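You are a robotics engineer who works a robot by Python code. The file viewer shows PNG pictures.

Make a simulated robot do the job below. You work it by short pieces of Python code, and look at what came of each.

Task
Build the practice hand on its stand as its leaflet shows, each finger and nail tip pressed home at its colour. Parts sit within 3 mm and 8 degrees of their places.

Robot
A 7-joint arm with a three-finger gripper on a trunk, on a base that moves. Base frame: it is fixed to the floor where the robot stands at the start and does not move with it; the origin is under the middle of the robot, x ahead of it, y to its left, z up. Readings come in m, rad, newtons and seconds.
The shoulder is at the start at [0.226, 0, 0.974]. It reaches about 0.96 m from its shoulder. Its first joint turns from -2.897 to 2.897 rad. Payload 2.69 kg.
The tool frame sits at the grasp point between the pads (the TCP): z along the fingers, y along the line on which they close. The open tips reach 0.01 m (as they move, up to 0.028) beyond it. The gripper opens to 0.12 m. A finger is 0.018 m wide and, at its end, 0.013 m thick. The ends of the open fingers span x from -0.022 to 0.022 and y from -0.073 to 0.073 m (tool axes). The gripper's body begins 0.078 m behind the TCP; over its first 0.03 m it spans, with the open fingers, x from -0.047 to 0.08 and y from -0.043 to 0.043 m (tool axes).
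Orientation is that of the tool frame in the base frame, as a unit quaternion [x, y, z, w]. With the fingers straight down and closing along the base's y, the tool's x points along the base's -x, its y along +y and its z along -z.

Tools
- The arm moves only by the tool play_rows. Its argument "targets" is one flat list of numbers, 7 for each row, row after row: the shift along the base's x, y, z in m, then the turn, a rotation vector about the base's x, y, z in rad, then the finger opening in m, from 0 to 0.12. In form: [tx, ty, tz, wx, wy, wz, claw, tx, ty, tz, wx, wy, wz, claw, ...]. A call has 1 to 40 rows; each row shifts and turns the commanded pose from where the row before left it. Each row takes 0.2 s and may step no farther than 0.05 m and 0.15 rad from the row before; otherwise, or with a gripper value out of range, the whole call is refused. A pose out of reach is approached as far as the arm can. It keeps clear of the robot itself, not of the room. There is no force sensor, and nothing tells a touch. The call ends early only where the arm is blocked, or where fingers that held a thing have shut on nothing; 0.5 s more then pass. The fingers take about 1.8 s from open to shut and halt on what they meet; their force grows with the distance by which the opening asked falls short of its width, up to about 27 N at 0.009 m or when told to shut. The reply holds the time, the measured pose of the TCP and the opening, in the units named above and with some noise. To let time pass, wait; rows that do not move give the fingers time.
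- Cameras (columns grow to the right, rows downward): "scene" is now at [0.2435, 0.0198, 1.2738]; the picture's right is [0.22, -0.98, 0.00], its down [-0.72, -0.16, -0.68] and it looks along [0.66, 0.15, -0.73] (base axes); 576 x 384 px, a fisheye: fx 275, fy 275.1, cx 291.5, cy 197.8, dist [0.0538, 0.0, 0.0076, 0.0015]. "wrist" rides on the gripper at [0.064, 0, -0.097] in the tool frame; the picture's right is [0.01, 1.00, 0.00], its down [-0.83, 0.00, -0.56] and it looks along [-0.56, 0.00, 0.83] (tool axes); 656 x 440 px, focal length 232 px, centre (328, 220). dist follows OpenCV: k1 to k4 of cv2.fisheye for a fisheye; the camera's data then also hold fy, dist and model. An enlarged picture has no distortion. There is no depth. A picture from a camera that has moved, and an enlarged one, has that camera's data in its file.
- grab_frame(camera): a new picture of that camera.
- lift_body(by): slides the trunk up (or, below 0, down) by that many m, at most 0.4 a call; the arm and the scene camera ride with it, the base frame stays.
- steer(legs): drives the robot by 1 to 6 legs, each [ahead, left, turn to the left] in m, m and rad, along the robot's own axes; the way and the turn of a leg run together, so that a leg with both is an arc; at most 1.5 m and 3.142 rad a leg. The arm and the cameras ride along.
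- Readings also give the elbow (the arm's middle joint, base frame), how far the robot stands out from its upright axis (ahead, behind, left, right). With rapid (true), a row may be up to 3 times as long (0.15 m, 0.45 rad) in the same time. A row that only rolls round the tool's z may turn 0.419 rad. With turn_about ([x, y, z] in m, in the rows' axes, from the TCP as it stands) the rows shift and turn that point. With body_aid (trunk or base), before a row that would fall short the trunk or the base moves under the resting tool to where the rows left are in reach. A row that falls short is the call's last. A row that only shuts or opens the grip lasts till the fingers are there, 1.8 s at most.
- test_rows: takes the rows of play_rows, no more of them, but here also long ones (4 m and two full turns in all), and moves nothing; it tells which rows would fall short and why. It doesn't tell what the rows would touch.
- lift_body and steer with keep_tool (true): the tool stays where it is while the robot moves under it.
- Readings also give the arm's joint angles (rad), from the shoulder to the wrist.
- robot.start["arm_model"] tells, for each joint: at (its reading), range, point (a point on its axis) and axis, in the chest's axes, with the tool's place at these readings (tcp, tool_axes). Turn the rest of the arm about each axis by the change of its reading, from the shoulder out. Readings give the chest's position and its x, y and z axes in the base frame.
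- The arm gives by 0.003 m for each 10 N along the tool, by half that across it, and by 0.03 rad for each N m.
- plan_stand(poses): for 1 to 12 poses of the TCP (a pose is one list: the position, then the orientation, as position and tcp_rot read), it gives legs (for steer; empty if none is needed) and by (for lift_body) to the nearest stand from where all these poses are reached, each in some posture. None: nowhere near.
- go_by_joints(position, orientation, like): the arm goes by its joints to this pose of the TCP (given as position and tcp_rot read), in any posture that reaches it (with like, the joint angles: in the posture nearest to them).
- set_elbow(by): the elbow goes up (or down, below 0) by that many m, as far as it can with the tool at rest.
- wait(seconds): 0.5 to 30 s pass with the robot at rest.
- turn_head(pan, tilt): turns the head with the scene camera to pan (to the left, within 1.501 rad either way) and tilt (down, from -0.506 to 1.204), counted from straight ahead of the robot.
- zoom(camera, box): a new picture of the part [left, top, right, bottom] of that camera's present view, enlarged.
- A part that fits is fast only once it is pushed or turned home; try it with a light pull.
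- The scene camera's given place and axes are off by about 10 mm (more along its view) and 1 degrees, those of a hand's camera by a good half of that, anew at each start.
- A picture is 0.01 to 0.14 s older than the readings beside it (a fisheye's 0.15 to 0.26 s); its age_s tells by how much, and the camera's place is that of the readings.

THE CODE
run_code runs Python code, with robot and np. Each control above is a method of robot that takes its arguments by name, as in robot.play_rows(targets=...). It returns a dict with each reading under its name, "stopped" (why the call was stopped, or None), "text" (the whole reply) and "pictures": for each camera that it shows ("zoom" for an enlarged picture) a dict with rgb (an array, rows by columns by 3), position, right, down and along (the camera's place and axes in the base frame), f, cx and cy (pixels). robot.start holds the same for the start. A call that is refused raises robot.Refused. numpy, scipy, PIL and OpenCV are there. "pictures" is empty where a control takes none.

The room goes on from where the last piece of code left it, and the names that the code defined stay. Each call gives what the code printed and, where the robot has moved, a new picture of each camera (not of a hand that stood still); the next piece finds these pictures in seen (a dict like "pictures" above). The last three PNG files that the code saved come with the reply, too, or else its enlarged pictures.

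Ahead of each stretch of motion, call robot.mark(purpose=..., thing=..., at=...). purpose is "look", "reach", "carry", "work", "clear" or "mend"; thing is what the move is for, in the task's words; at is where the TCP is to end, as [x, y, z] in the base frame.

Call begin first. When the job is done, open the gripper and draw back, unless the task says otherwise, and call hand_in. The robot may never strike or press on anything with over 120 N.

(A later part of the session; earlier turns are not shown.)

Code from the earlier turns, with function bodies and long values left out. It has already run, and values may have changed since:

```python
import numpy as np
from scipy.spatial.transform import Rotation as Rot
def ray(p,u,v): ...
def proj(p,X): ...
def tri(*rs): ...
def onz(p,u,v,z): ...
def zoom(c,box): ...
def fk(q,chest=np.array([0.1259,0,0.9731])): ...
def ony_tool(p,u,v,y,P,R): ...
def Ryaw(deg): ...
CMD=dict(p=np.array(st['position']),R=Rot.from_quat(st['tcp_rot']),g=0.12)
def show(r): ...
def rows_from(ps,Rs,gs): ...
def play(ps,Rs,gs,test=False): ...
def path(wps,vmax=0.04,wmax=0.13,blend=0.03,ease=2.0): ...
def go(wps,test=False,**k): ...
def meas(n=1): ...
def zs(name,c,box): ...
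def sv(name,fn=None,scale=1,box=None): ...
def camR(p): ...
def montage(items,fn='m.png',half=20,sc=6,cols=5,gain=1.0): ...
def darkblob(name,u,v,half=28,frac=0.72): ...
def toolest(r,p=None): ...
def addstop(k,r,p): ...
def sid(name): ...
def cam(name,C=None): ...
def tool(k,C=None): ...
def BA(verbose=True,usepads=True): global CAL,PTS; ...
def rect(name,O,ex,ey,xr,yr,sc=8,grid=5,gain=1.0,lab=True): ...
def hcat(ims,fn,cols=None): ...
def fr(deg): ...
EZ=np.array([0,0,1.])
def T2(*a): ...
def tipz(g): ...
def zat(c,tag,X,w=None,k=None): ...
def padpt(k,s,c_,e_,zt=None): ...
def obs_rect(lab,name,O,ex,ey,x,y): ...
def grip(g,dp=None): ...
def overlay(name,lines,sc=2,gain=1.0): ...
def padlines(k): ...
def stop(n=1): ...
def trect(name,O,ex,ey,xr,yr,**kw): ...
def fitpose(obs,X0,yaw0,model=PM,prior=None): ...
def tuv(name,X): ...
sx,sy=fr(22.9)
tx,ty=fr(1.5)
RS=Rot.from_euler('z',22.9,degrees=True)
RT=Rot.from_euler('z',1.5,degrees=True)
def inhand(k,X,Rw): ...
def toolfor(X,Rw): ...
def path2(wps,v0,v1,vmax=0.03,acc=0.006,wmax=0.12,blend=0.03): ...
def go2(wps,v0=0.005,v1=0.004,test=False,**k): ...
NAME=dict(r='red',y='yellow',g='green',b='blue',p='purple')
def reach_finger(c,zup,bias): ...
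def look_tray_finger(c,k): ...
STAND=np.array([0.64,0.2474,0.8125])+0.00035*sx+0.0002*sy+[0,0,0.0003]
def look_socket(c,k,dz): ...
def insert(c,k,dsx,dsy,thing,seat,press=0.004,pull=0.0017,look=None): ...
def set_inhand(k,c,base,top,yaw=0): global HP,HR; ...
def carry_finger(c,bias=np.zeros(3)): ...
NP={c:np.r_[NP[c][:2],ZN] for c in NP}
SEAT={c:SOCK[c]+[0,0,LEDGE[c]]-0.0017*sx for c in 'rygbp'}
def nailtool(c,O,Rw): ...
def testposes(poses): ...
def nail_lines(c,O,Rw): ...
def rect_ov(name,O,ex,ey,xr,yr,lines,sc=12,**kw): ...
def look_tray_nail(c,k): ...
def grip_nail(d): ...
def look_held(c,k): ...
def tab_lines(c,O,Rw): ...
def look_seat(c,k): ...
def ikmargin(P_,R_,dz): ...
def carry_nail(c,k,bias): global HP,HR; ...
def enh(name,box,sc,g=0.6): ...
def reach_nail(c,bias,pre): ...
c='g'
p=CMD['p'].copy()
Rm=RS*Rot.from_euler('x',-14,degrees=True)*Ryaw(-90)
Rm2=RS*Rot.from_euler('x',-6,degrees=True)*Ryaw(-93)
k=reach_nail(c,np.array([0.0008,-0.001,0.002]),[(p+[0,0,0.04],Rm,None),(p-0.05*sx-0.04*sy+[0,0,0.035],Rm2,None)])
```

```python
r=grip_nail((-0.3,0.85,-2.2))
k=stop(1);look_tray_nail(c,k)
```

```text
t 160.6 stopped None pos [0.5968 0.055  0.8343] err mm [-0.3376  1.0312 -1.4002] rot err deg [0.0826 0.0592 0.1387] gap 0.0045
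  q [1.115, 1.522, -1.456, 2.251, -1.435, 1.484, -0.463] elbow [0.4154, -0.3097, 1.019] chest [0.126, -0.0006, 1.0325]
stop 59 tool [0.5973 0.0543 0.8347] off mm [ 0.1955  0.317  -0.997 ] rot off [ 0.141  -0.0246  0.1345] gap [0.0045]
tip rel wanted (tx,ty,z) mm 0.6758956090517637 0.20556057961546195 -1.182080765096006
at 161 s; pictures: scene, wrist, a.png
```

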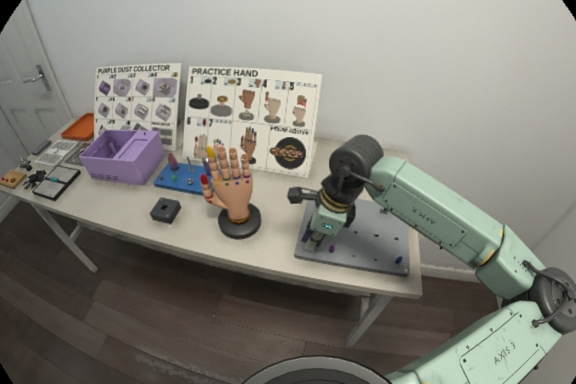

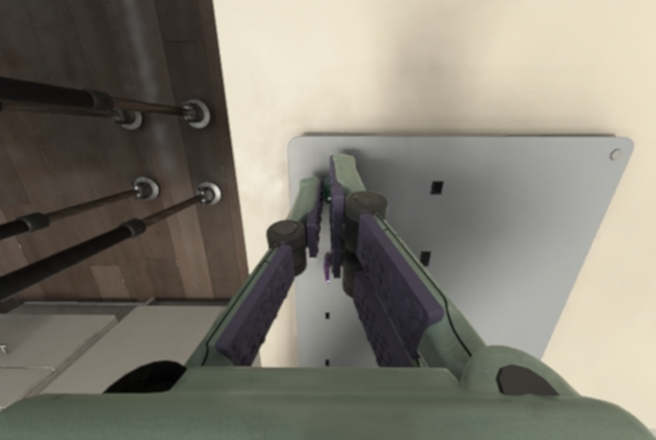

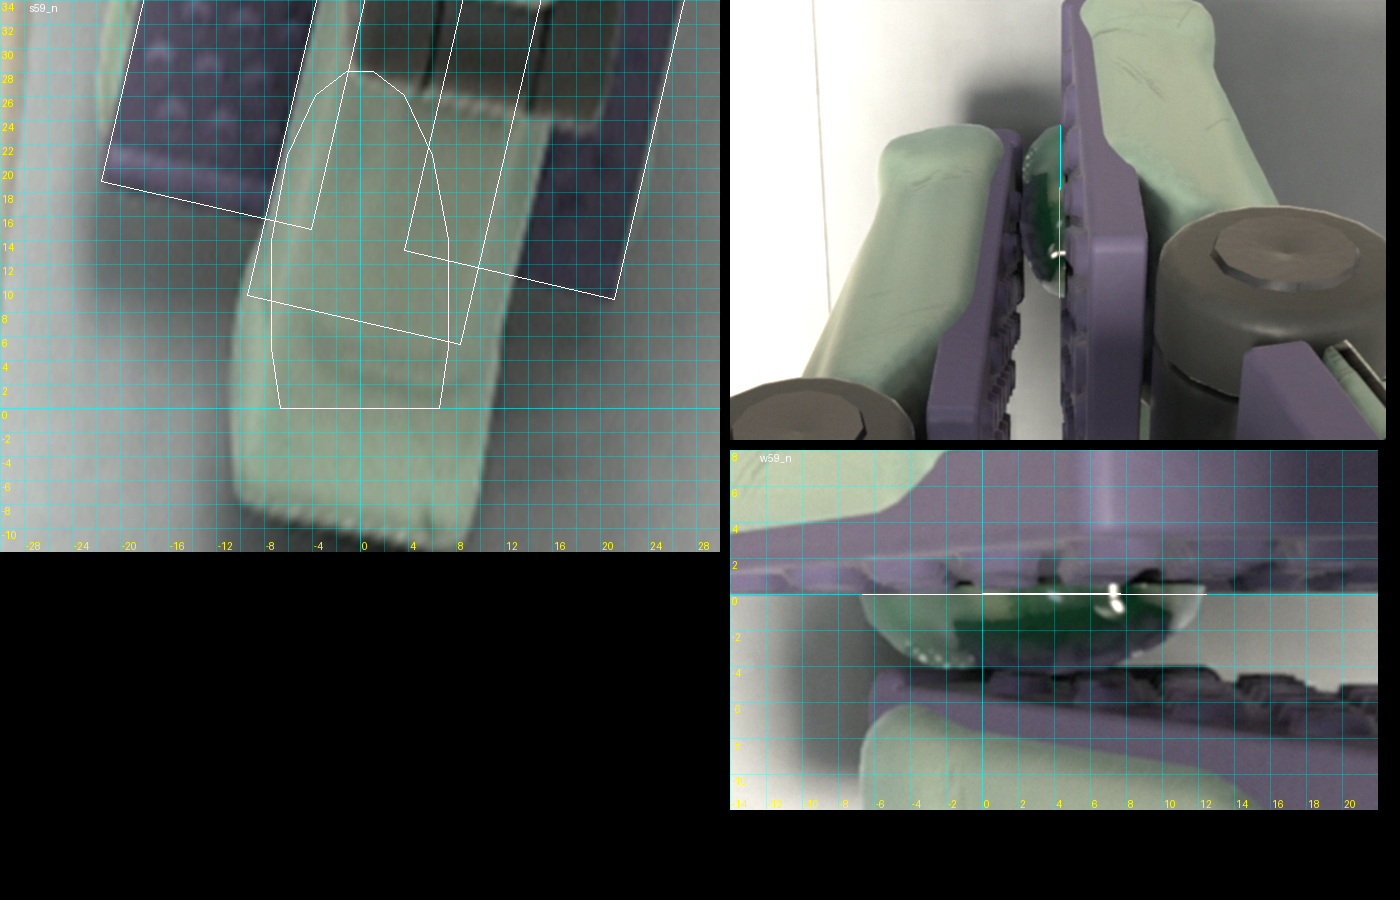

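```python
k=carry_nail(c,k,np.array([0.0012,-0.0008,0.0]))
hcat([enh(f'w{k}_n',(240,80,390,400),3)],'b.png')
```

```text
[-3.2317  1.817  39.7091]
19 rows; every row is in reach
t 165.2 stopped None pos [0.6325 0.2493 1.0525] err mm [-0.5009  0.3945 -1.5029] rot err deg [ 0.1433  0.2837 -0.0101] gap 0.0045
  q [0.457, 1.876, -1.189, 1.677, -1.065, 1.71, -0.599] elbow [0.5451, -0.1228, 1.154] chest [0.126, -0.0006, 1.0325]
stop 60 tool [0.6325 0.249  1.0525] off mm [-0.4908  0.0978 -1.5348] rot off [ 0.1346  0.2513 -0.0825] gap [0.0045]
nail rel seat (sx,sy,z) mm -2.734467141074763 -0.7736234653912845 8.281201681048955 rot [ 0.2218  0.1791 -0.0825]
at 166 s; pictures: scene, wrist, a.png, b.png
```

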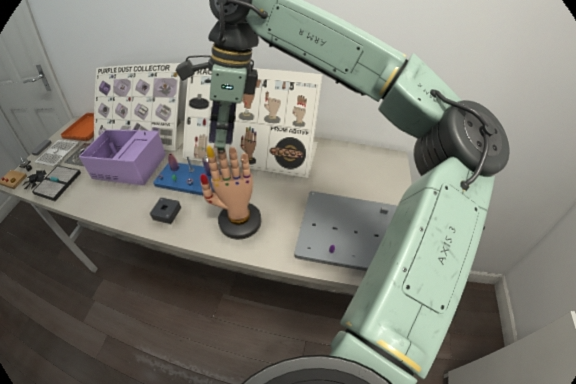

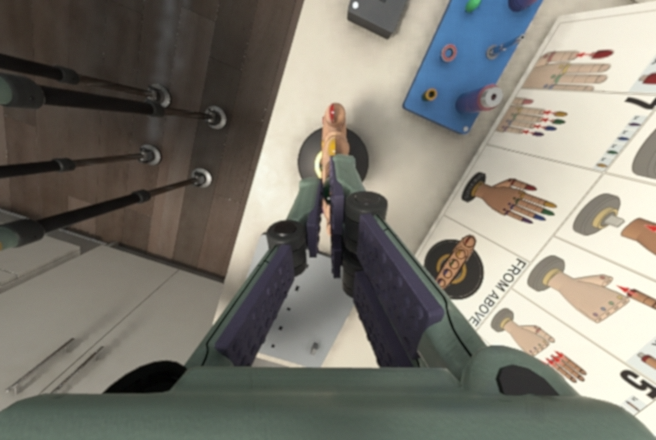

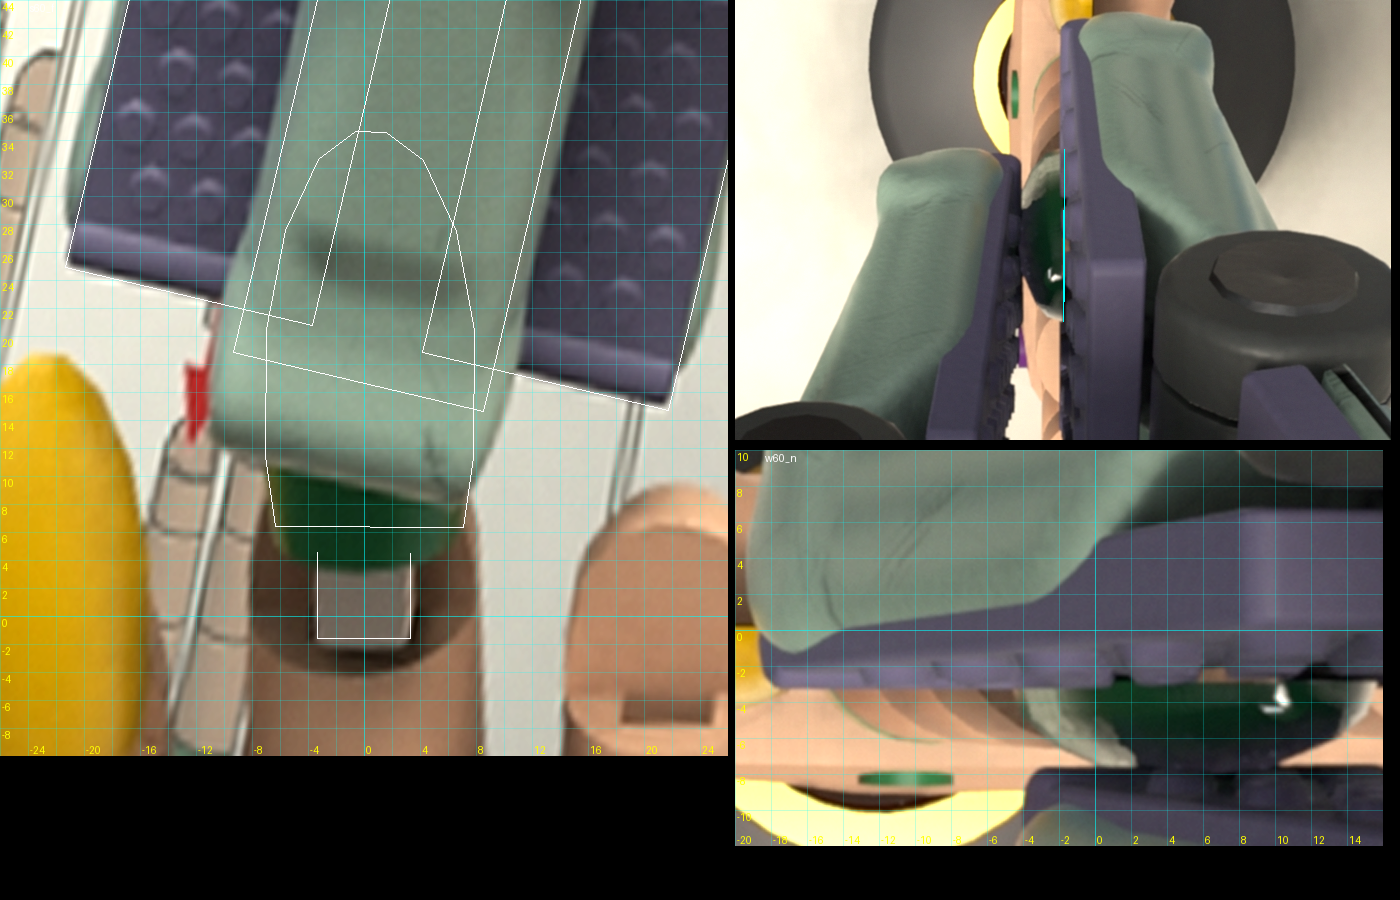

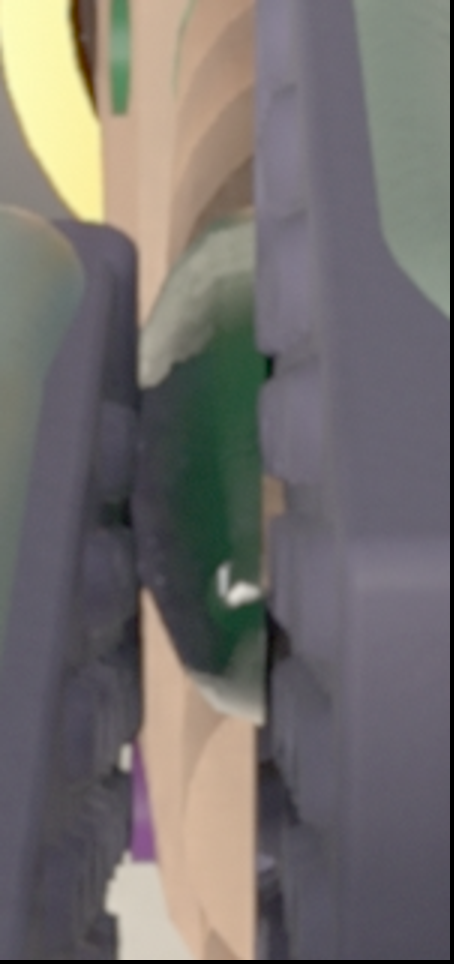

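```python
r=go([(CMD['p']+0.0028*sx+0.0007*sy,None,None)],vmax=0.0012,ease=0.5)
k=stop(1);look_seat(c,k)
hcat([enh(f'w{k}_n',(240,80,390,400),3)],'b.png')
```

```text
t 166.6 stopped None pos [0.6338 0.2514 1.0527] err mm [-1.5078  0.7601 -1.3029] rot err deg [ 0.0052  0.5113 -0.076 ] gap 0.0045
  q [0.449, 1.878, -1.194, 1.663, -1.065, 1.712, -0.604] elbow [0.5471, -0.117, 1.1557] chest [0.1258, -0.0006, 1.0326]
stop 61 tool [0.6346 0.2509 1.0533] off mm [-0.7031  0.2697 -0.6655] rot off [ 0.0805  0.3904 -0.0595] gap [0.0045]
nail rel seat (sx,sy,z) mm -0.16816807489701185 0.1713035771553194 9.145457979504945 rot [ 0.226   0.3283 -0.0595]
at 167 s; pictures: scene, wrist, a.png, b.png
```

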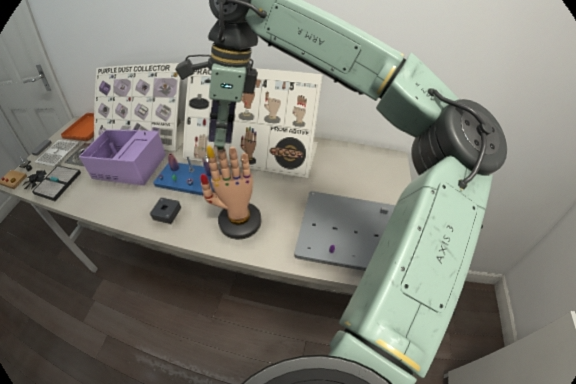

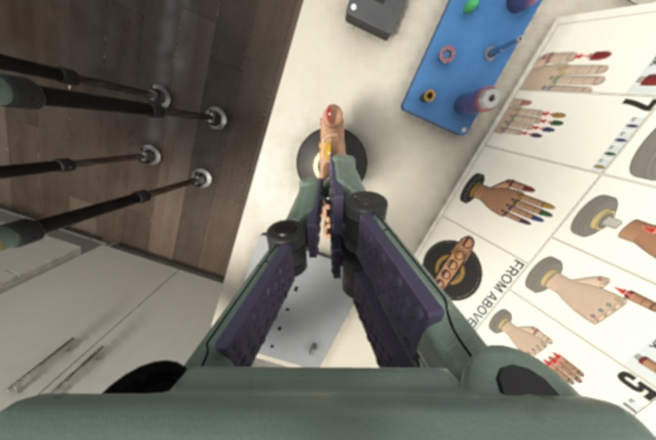

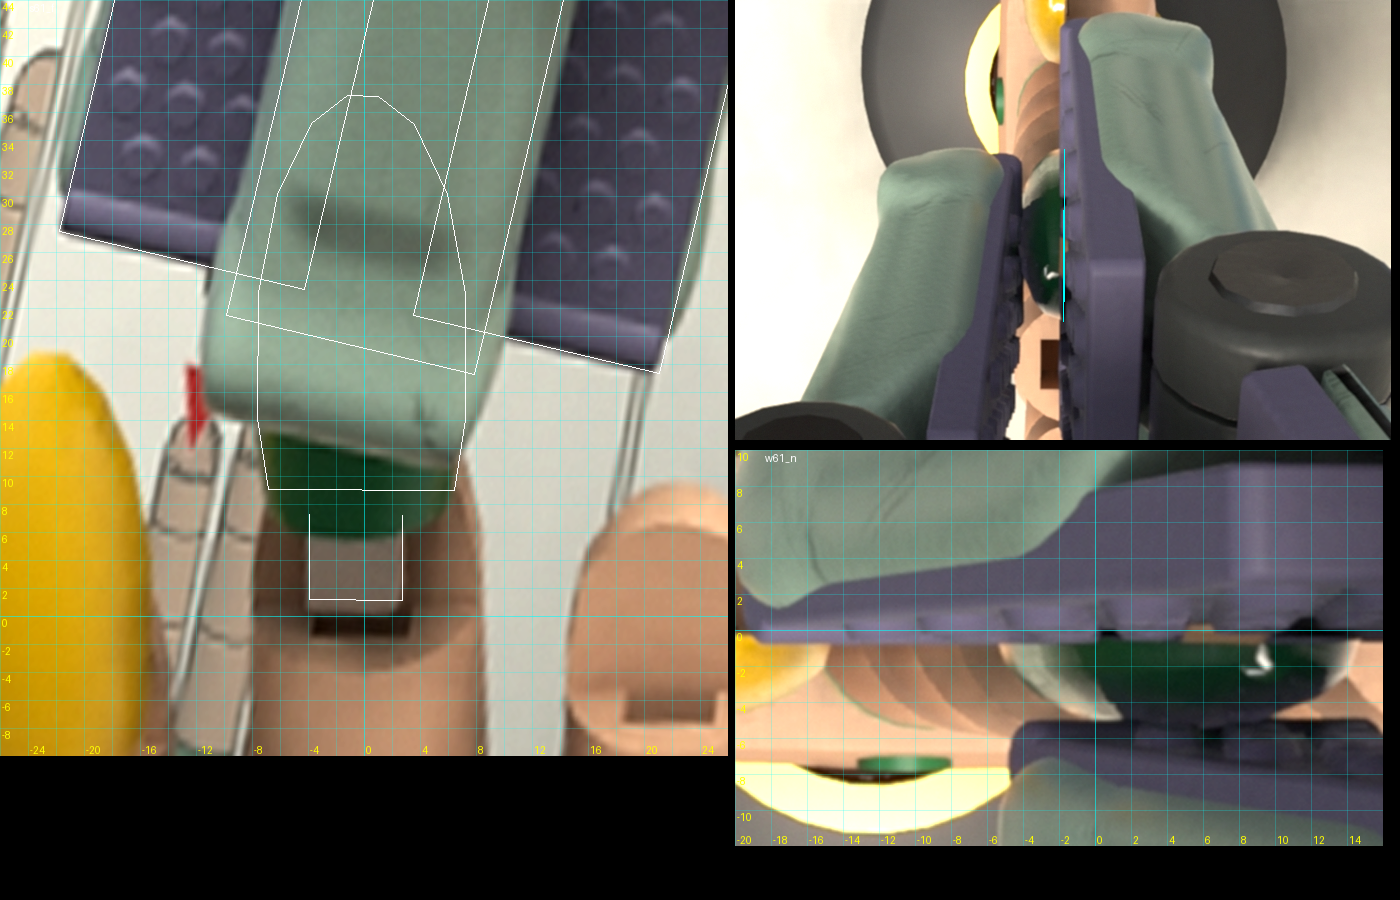

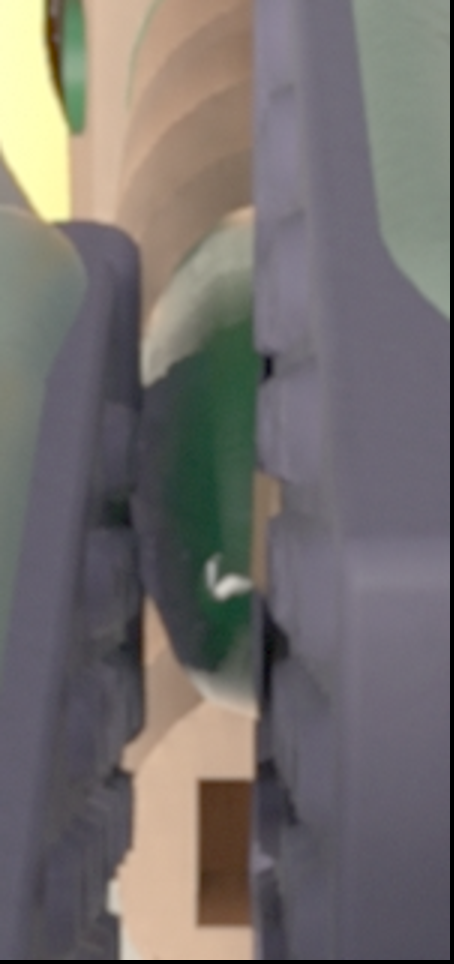

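```python
k=insert(c,k,-0.1,-0.4,'green nail tip',SEAT[c],press=0.0033,pull=0.0015);look_seat(c,k)
```

```text
t 168.2 stopped None pos [0.6337 0.2504 1.0456] err mm [-1.6713  0.1675  4.0425] rot err deg [ 0.3924  0.2712 -0.1825] gap 0.0045
  q [0.457, 1.864, -1.201, 1.686, -1.079, 1.695, -0.6] elbow [0.5445, -0.1222, 1.1499] chest [0.1255, -0.0009, 1.0328]
stop 62 tool [0.6338 0.2504 1.0447] off mm [-1.5762  0.1375  3.1724] rot off [ 0.337   0.2139 -0.105 ] gap [0.0045]
pressed: height over seat mm 0.5656720172297902
t 169.5 stopped None pos [0.6339 0.2505 1.0456] err mm [-1.4713  0.2675 -1.2954] rot err deg [ 0.1001  0.4485 -0.0869] gap 0.0045
  q [0.456, 1.868, -1.201, 1.681, -1.075, 1.7, -0.6] elbow [0.5462, -0.1216, 1.1527] chest [0.1259, -0.0006, 1.0324]
stop 63 tool [0.6343 0.2507 1.0455] off mm [-1.0432  0.4425 -1.3657] rot off [ 0.0749  0.2699 -0.1179] gap [0.0045]
pulled: height over seat mm 1.3362345804925901
nail rel seat (sx,sy,z) mm -0.4333432301325789 0.024718749258289263 1.3362345804925901 rot [ 0.1741  0.2195 -0.1179]
at 170 s; pictures: scene, wrist, b.png, a.png
```

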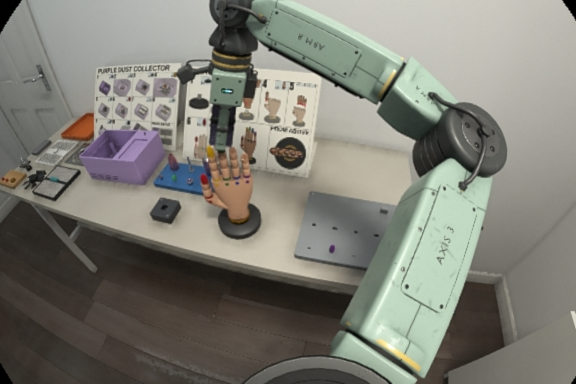

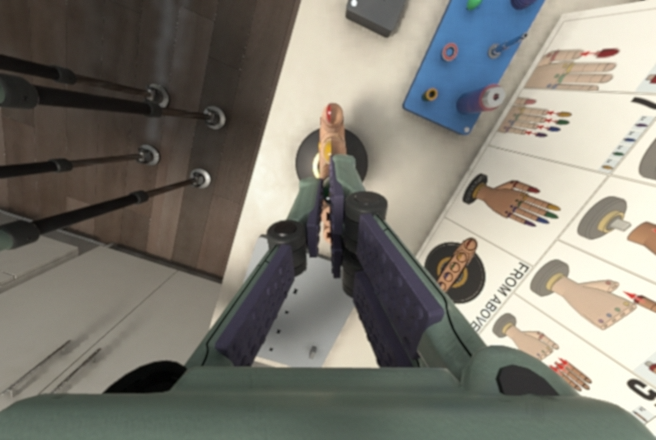

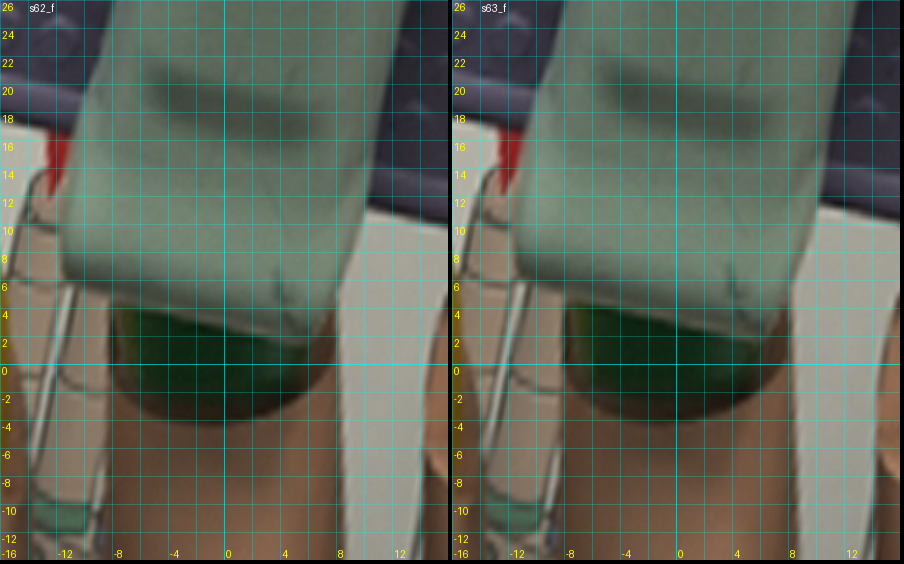

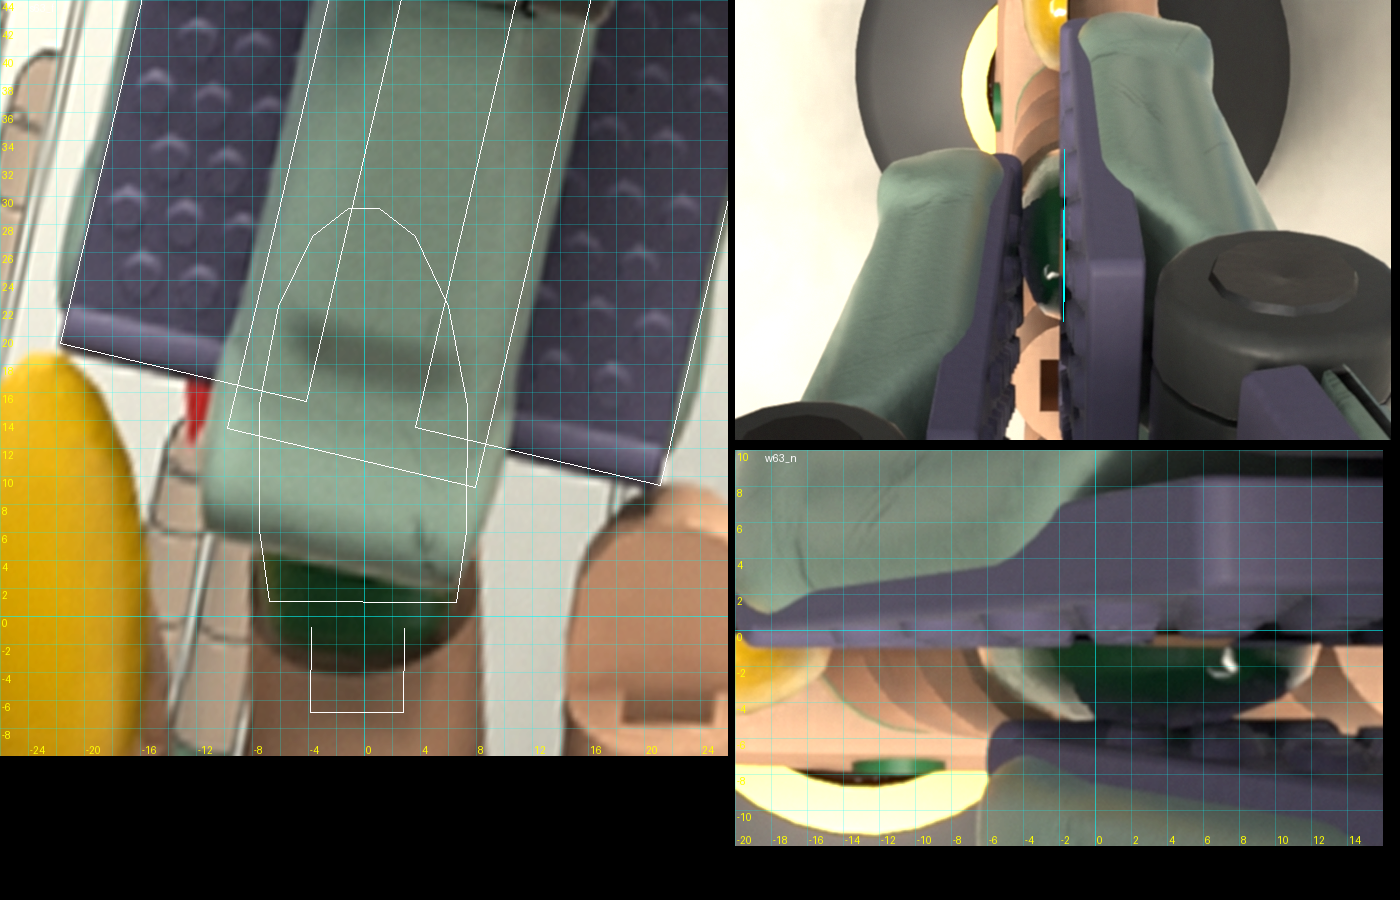

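```python
r=go([(CMD['p']+[0,0,0.0011],None,None)],vmax=0.003,ease=0.5)
k=stop(1);zat('scene','f',SEAT[c]+[0,0,0.02],64)
hcat([rect(f's{j}_f',SEAT[c],-sy,EZ,(-12,12),(-8,12),sc=18,grid=2,gain=3) for j in ['62','63',k]],'b.png')
```

```text
t 170.4 stopped None pos [0.6334 0.2521 1.0452] err mm [-1.9713  1.8675 -2.7954] rot err deg [ 0.0052  0.5113 -0.076 ] gap 0.0045
  q [0.454, 1.868, -1.203, 1.677, -1.075, 1.702, -0.602] elbow [0.5456, -0.1191, 1.1474] chest [0.126, -0.0006, 1.0325]
stop 64 tool [0.6342 0.2519 1.0451] off mm [-1.1518  1.6735 -2.9182] rot off [-0.055   0.4481 -0.0597] gap [0.0045]
at 171 s; pictures: scene, wrist, b.png
```

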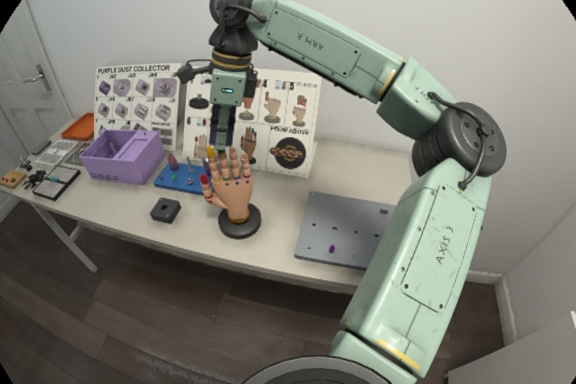

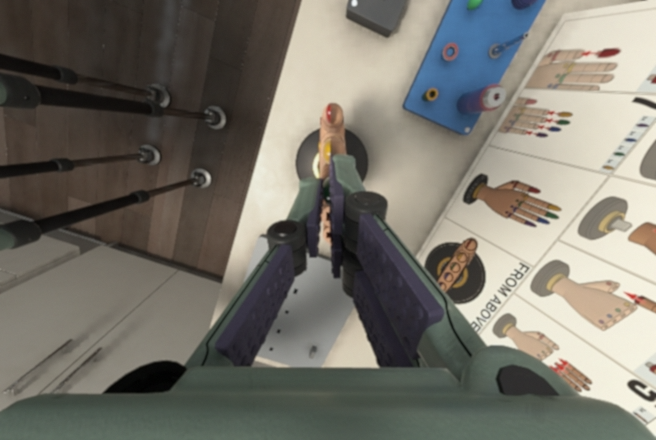

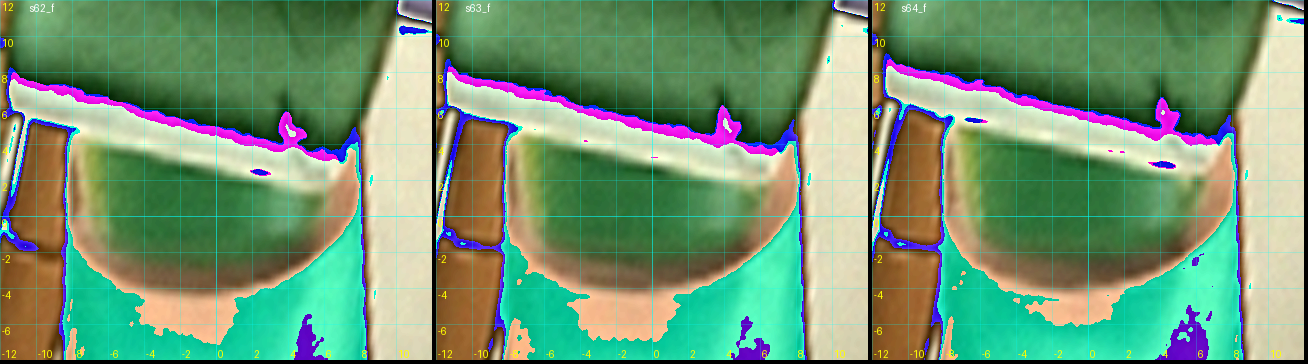

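```python
robot.mark(purpose='clear',thing='green nail tip',at=list(CMD['p']))
r=grip(0.018)
c='b';p=CMD['p'].copy()
k=reach_nail(c,np.array([0.0008,-0.0005,0.0035]),[(p+[0,0,0.05],None,None),(p+[-0.02,-0.09,0.04],Rot.from_euler('z',17,degrees=True)*Rot.from_euler('x',16,degrees=True)*Ryaw(-90),None)])
zat('scene','hand',STAND+[0,0.01,0.15],80);sv(f's{k}_hand')
```

```text
t 171.4 stopped None pos [0.6357 0.2516 1.0467] err mm [ 0.3287  1.3675 -1.2954] rot err deg [0.1053 0.02   0.0272] gap 0.0179
  q [0.456, 1.869, -1.199, 1.682, -1.079, 1.698, -0.6] elbow [0.5425, -0.1197, 1.1501] chest [0.1261, -0.0006, 1.0326]
22 rows; every row is in reach
t 176.1 stopped None pos [ 0.6027 -0.1649  0.8335] err mm [-0.5071  0.9568 -1.3264] rot err deg [0.0673 0.0675 0.0119] gap 0.0179
  q [1.559, 1.333, -1.375, 1.941, -1.292, 1.677, -1.178] elbow [0.2653, -0.3477, 0.9547] chest [0.126, -0.0006, 1.0328]
stop 65 tool [ 0.6028 -0.1653  0.8335] off mm [-0.4441  0.5153 -1.3323] rot off [0.0181 0.0677 0.0038] gap [0.0179]
tip rel wanted (tx,ty,z) mm 0.32694065673686895 0.014386309053150009 2.171835037146956
at 177 s; pictures: scene, wrist, a.png, s65_hand.png
```

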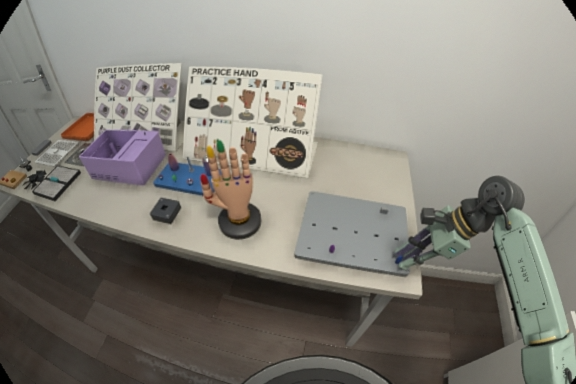

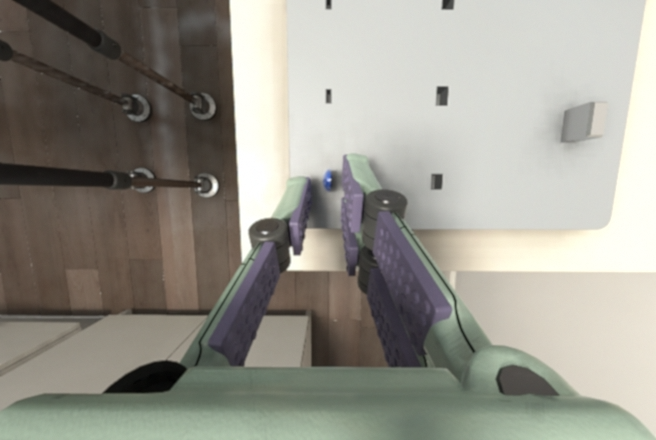

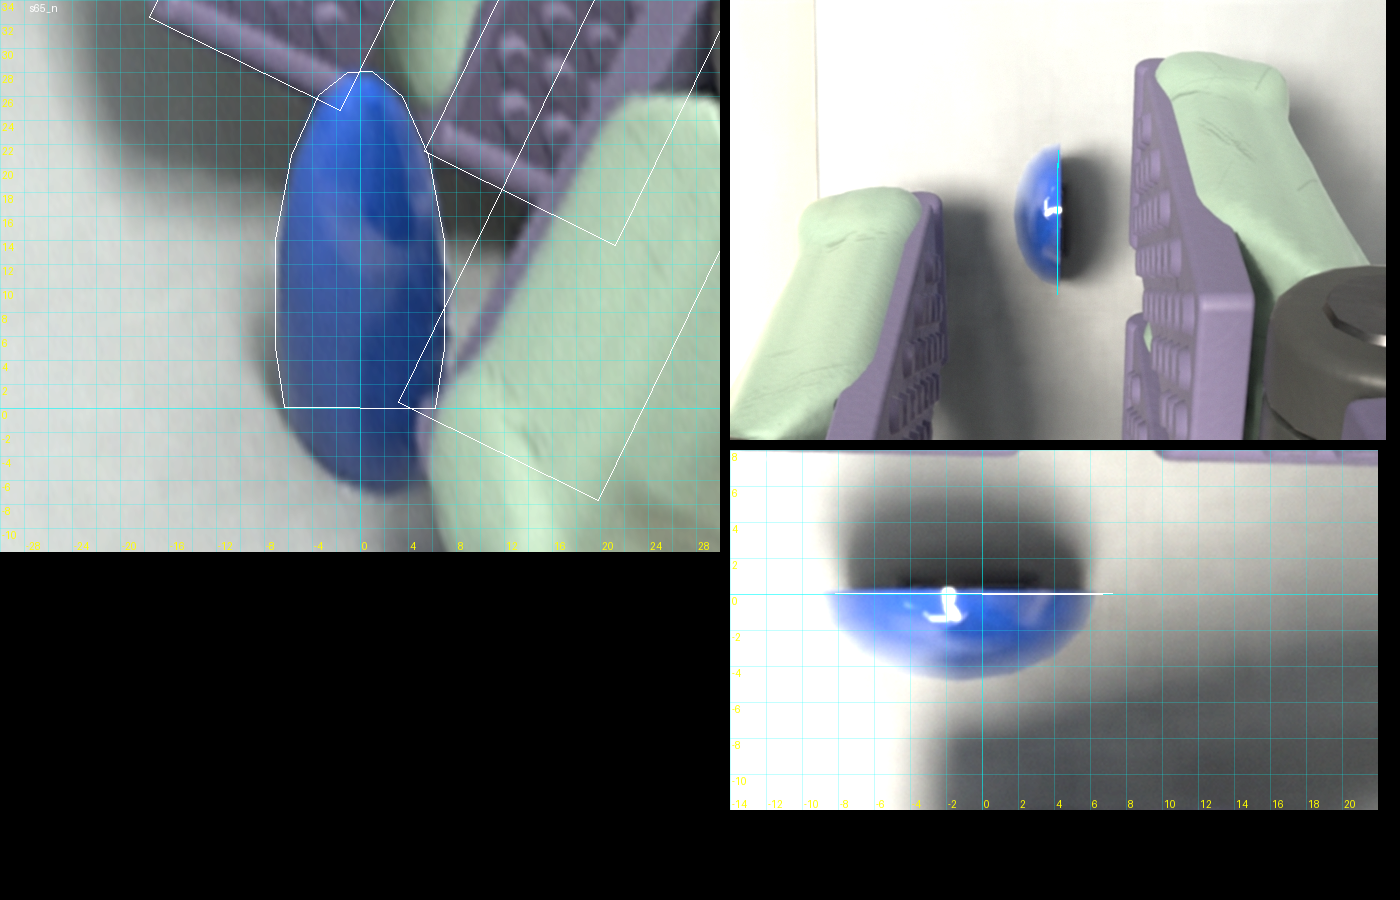

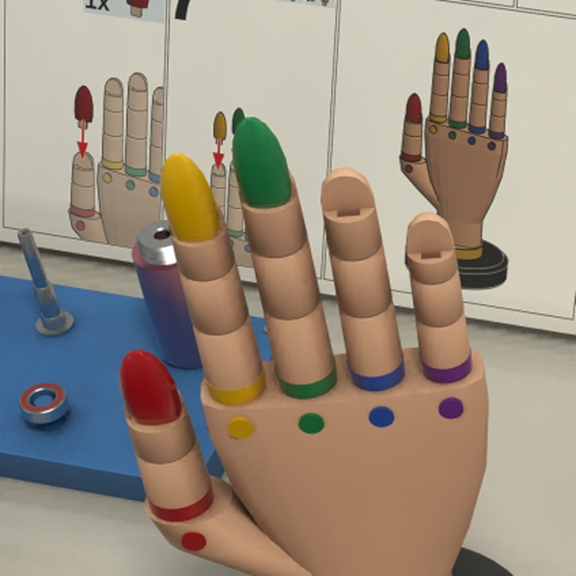

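```python
r=grip_nail((0.0,1.0,-2.1))
k=stop(1);look_tray_nail(c,k)
```

```text
t 177.5 stopped None pos [ 0.6019 -0.1639  0.832 ] err mm [-1.2809  0.9572 -0.7264] rot err deg [0.0673 0.0675 0.0119] gap 0.0044
  q [1.56, 1.332, -1.379, 1.944, -1.295, 1.674, -1.176] elbow [0.2654, -0.3504, 0.9537] chest [0.126, -0.0006, 1.0328]
stop 66 tool [ 0.6021 -0.1642  0.8317] off mm [-1.1037  0.6666 -1.0291] rot off [ 0.0631  0.075  -0.0224] gap [0.0044]
tip rel wanted (tx,ty,z) mm -0.32562588253087604 1.202032208231596 0.3843376140273899
at 178 s; pictures: scene, wrist, a.png
```

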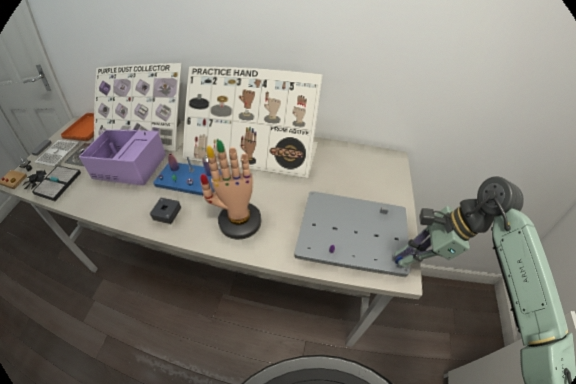

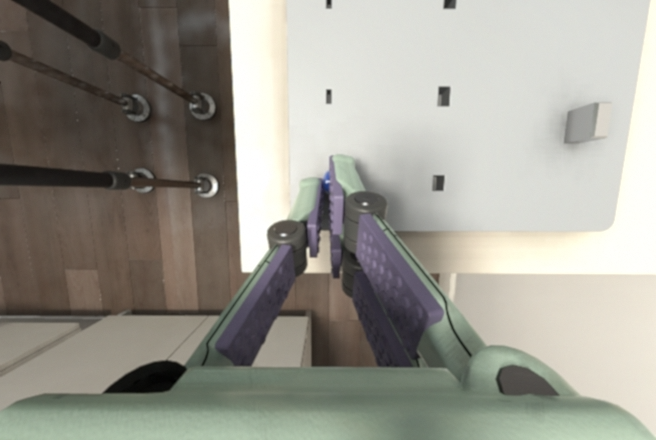

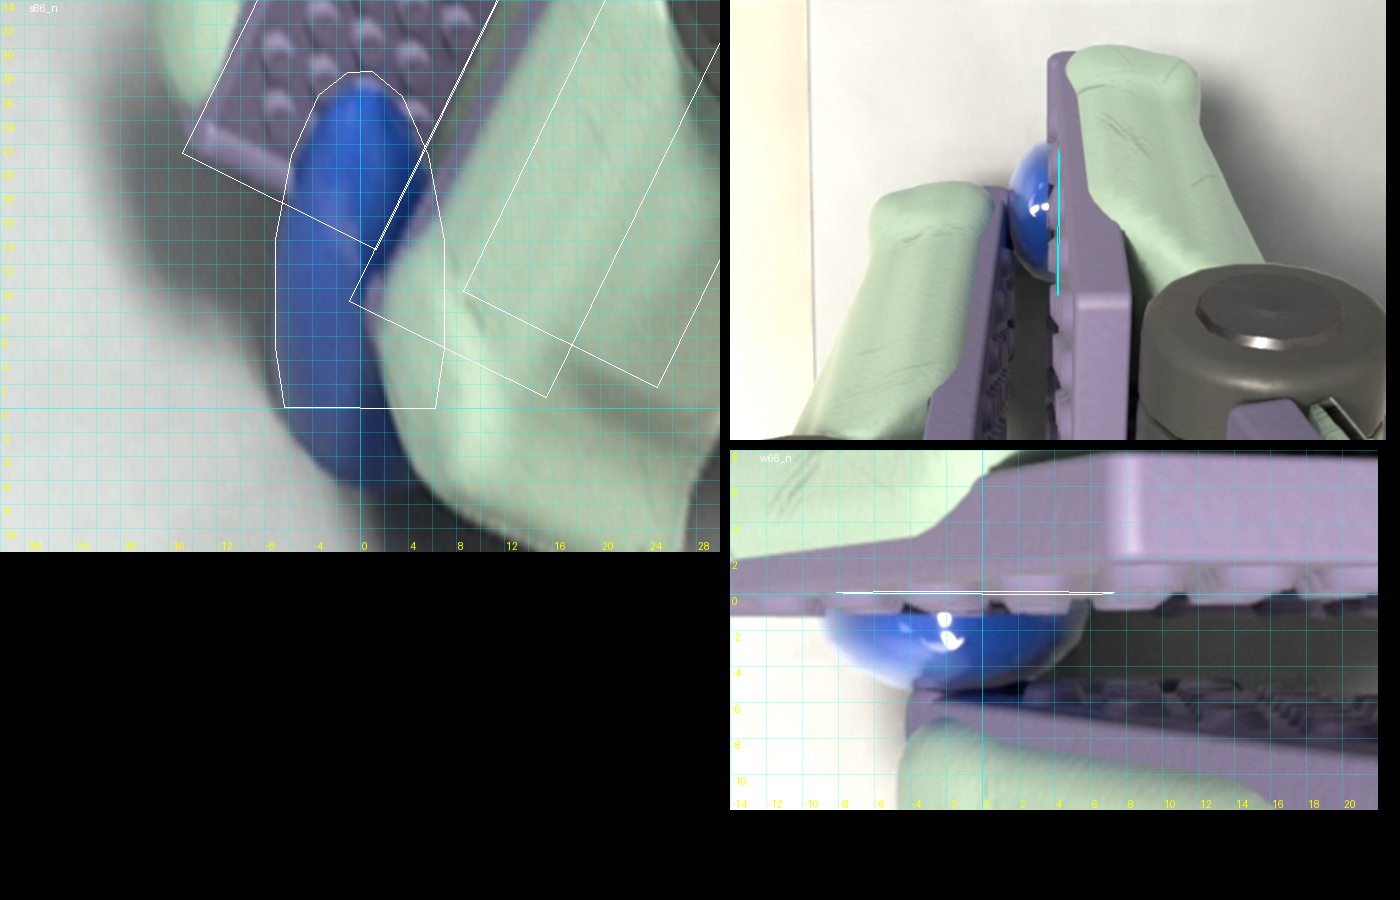

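```python
NP['b']=NP['b']+0.0011*ty
k=carry_nail(c,k,np.array([0.0011,-0.0003,0.0003]))
hcat([enh(f'w{k}_n',(240,60,390,400),3)],'b.png')
```

```text
[-0.2607  2.839  40.3866]
25 rows; every row is in reach
t 183.4 stopped None pos [0.6453 0.2186 1.0435] err mm [-0.727   0.1514 -1.7965] rot err deg [-0.0258  0.4081  0.0117] gap 0.0044
  q [0.62, 1.794, -1.187, 1.709, -0.956, 1.58, -0.73] elbow [0.5274, -0.1743, 1.1246] chest [0.1253, -0.0005, 1.033]
stop 67 tool [0.6451 0.218  1.0439] off mm [-0.887  -0.4217 -1.4258] rot off [0.0234 0.2817 0.0475] gap [0.0044]
nail rel seat (sx,sy,z) mm -3.2582294253950606 -0.6626198436441916 8.70486510840962 rot [0.1312 0.2504 0.0475]
at 184 s; pictures: scene, wrist, a.png, b.png
```

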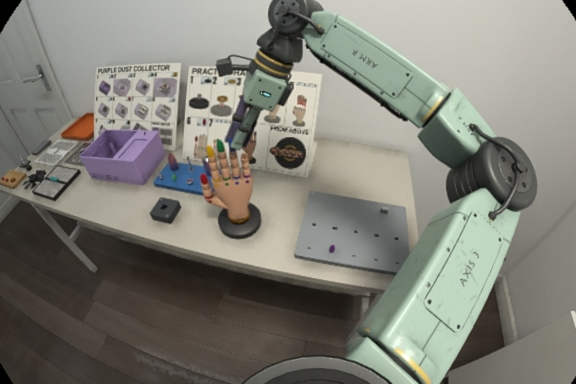

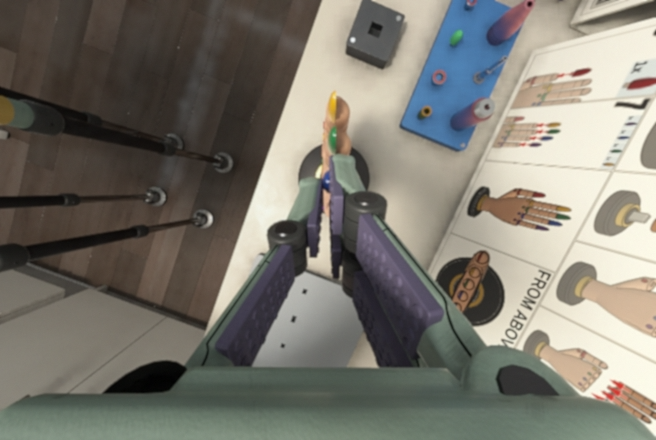

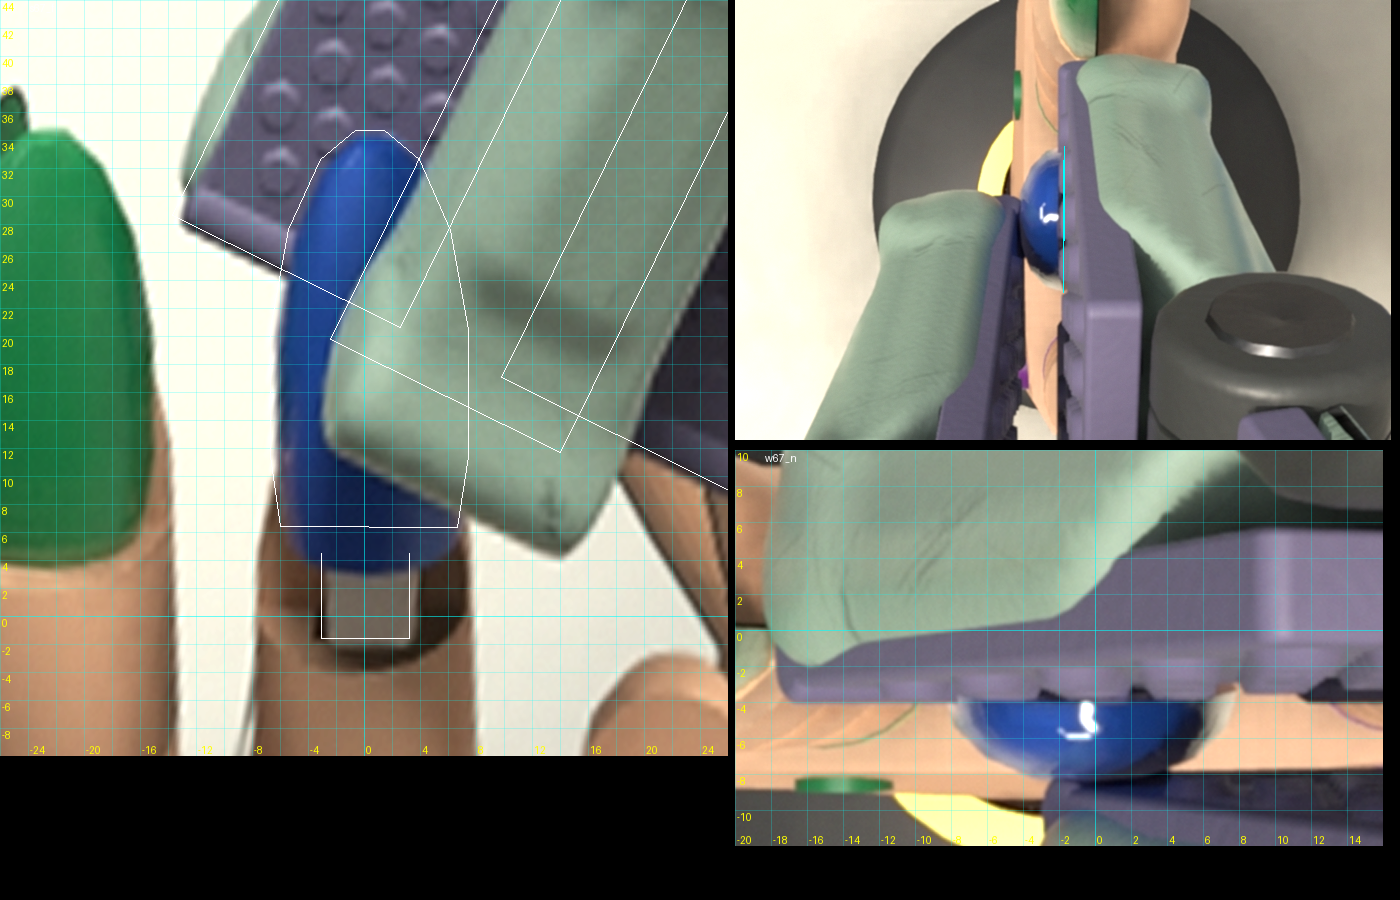

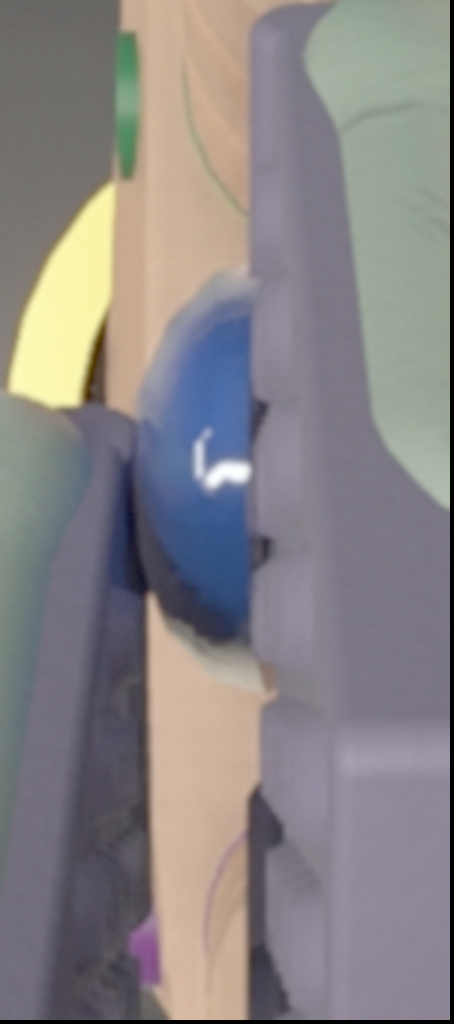

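```python
r=go([(CMD['p']+0.0029*sx+0.0005*sy-[0,0,0.0005],None,None)],vmax=0.0012,ease=0.5)
k=stop(1);look_seat(c,k)
hcat([enh(f'w{k}_n',(240,20,390,400),3)],'b.png')
```

```text
t 184.8 stopped None pos [0.6478 0.2195 1.0437] err mm [-0.7039 -0.5377 -1.0965] rot err deg [-0.1501  0.6246  0.0691] gap 0.0038
  q [0.609, 1.796, -1.189, 1.695, -0.958, 1.583, -0.733] elbow [0.5297, -0.172, 1.1236] chest [0.1252, -0.0006, 1.0331]
stop 68 tool [0.6475 0.22   1.0442] off mm [-0.9938 -0.0684 -0.5881] rot off [-0.0802  0.4546  0.0875] gap [0.0038]
nail rel seat (sx,sy,z) mm -0.4580867204525622 0.1879659319573933 9.026956605408198 rot [0.1031 0.45   0.0875]
at 185 s; pictures: scene, wrist, a.png, b.png
```

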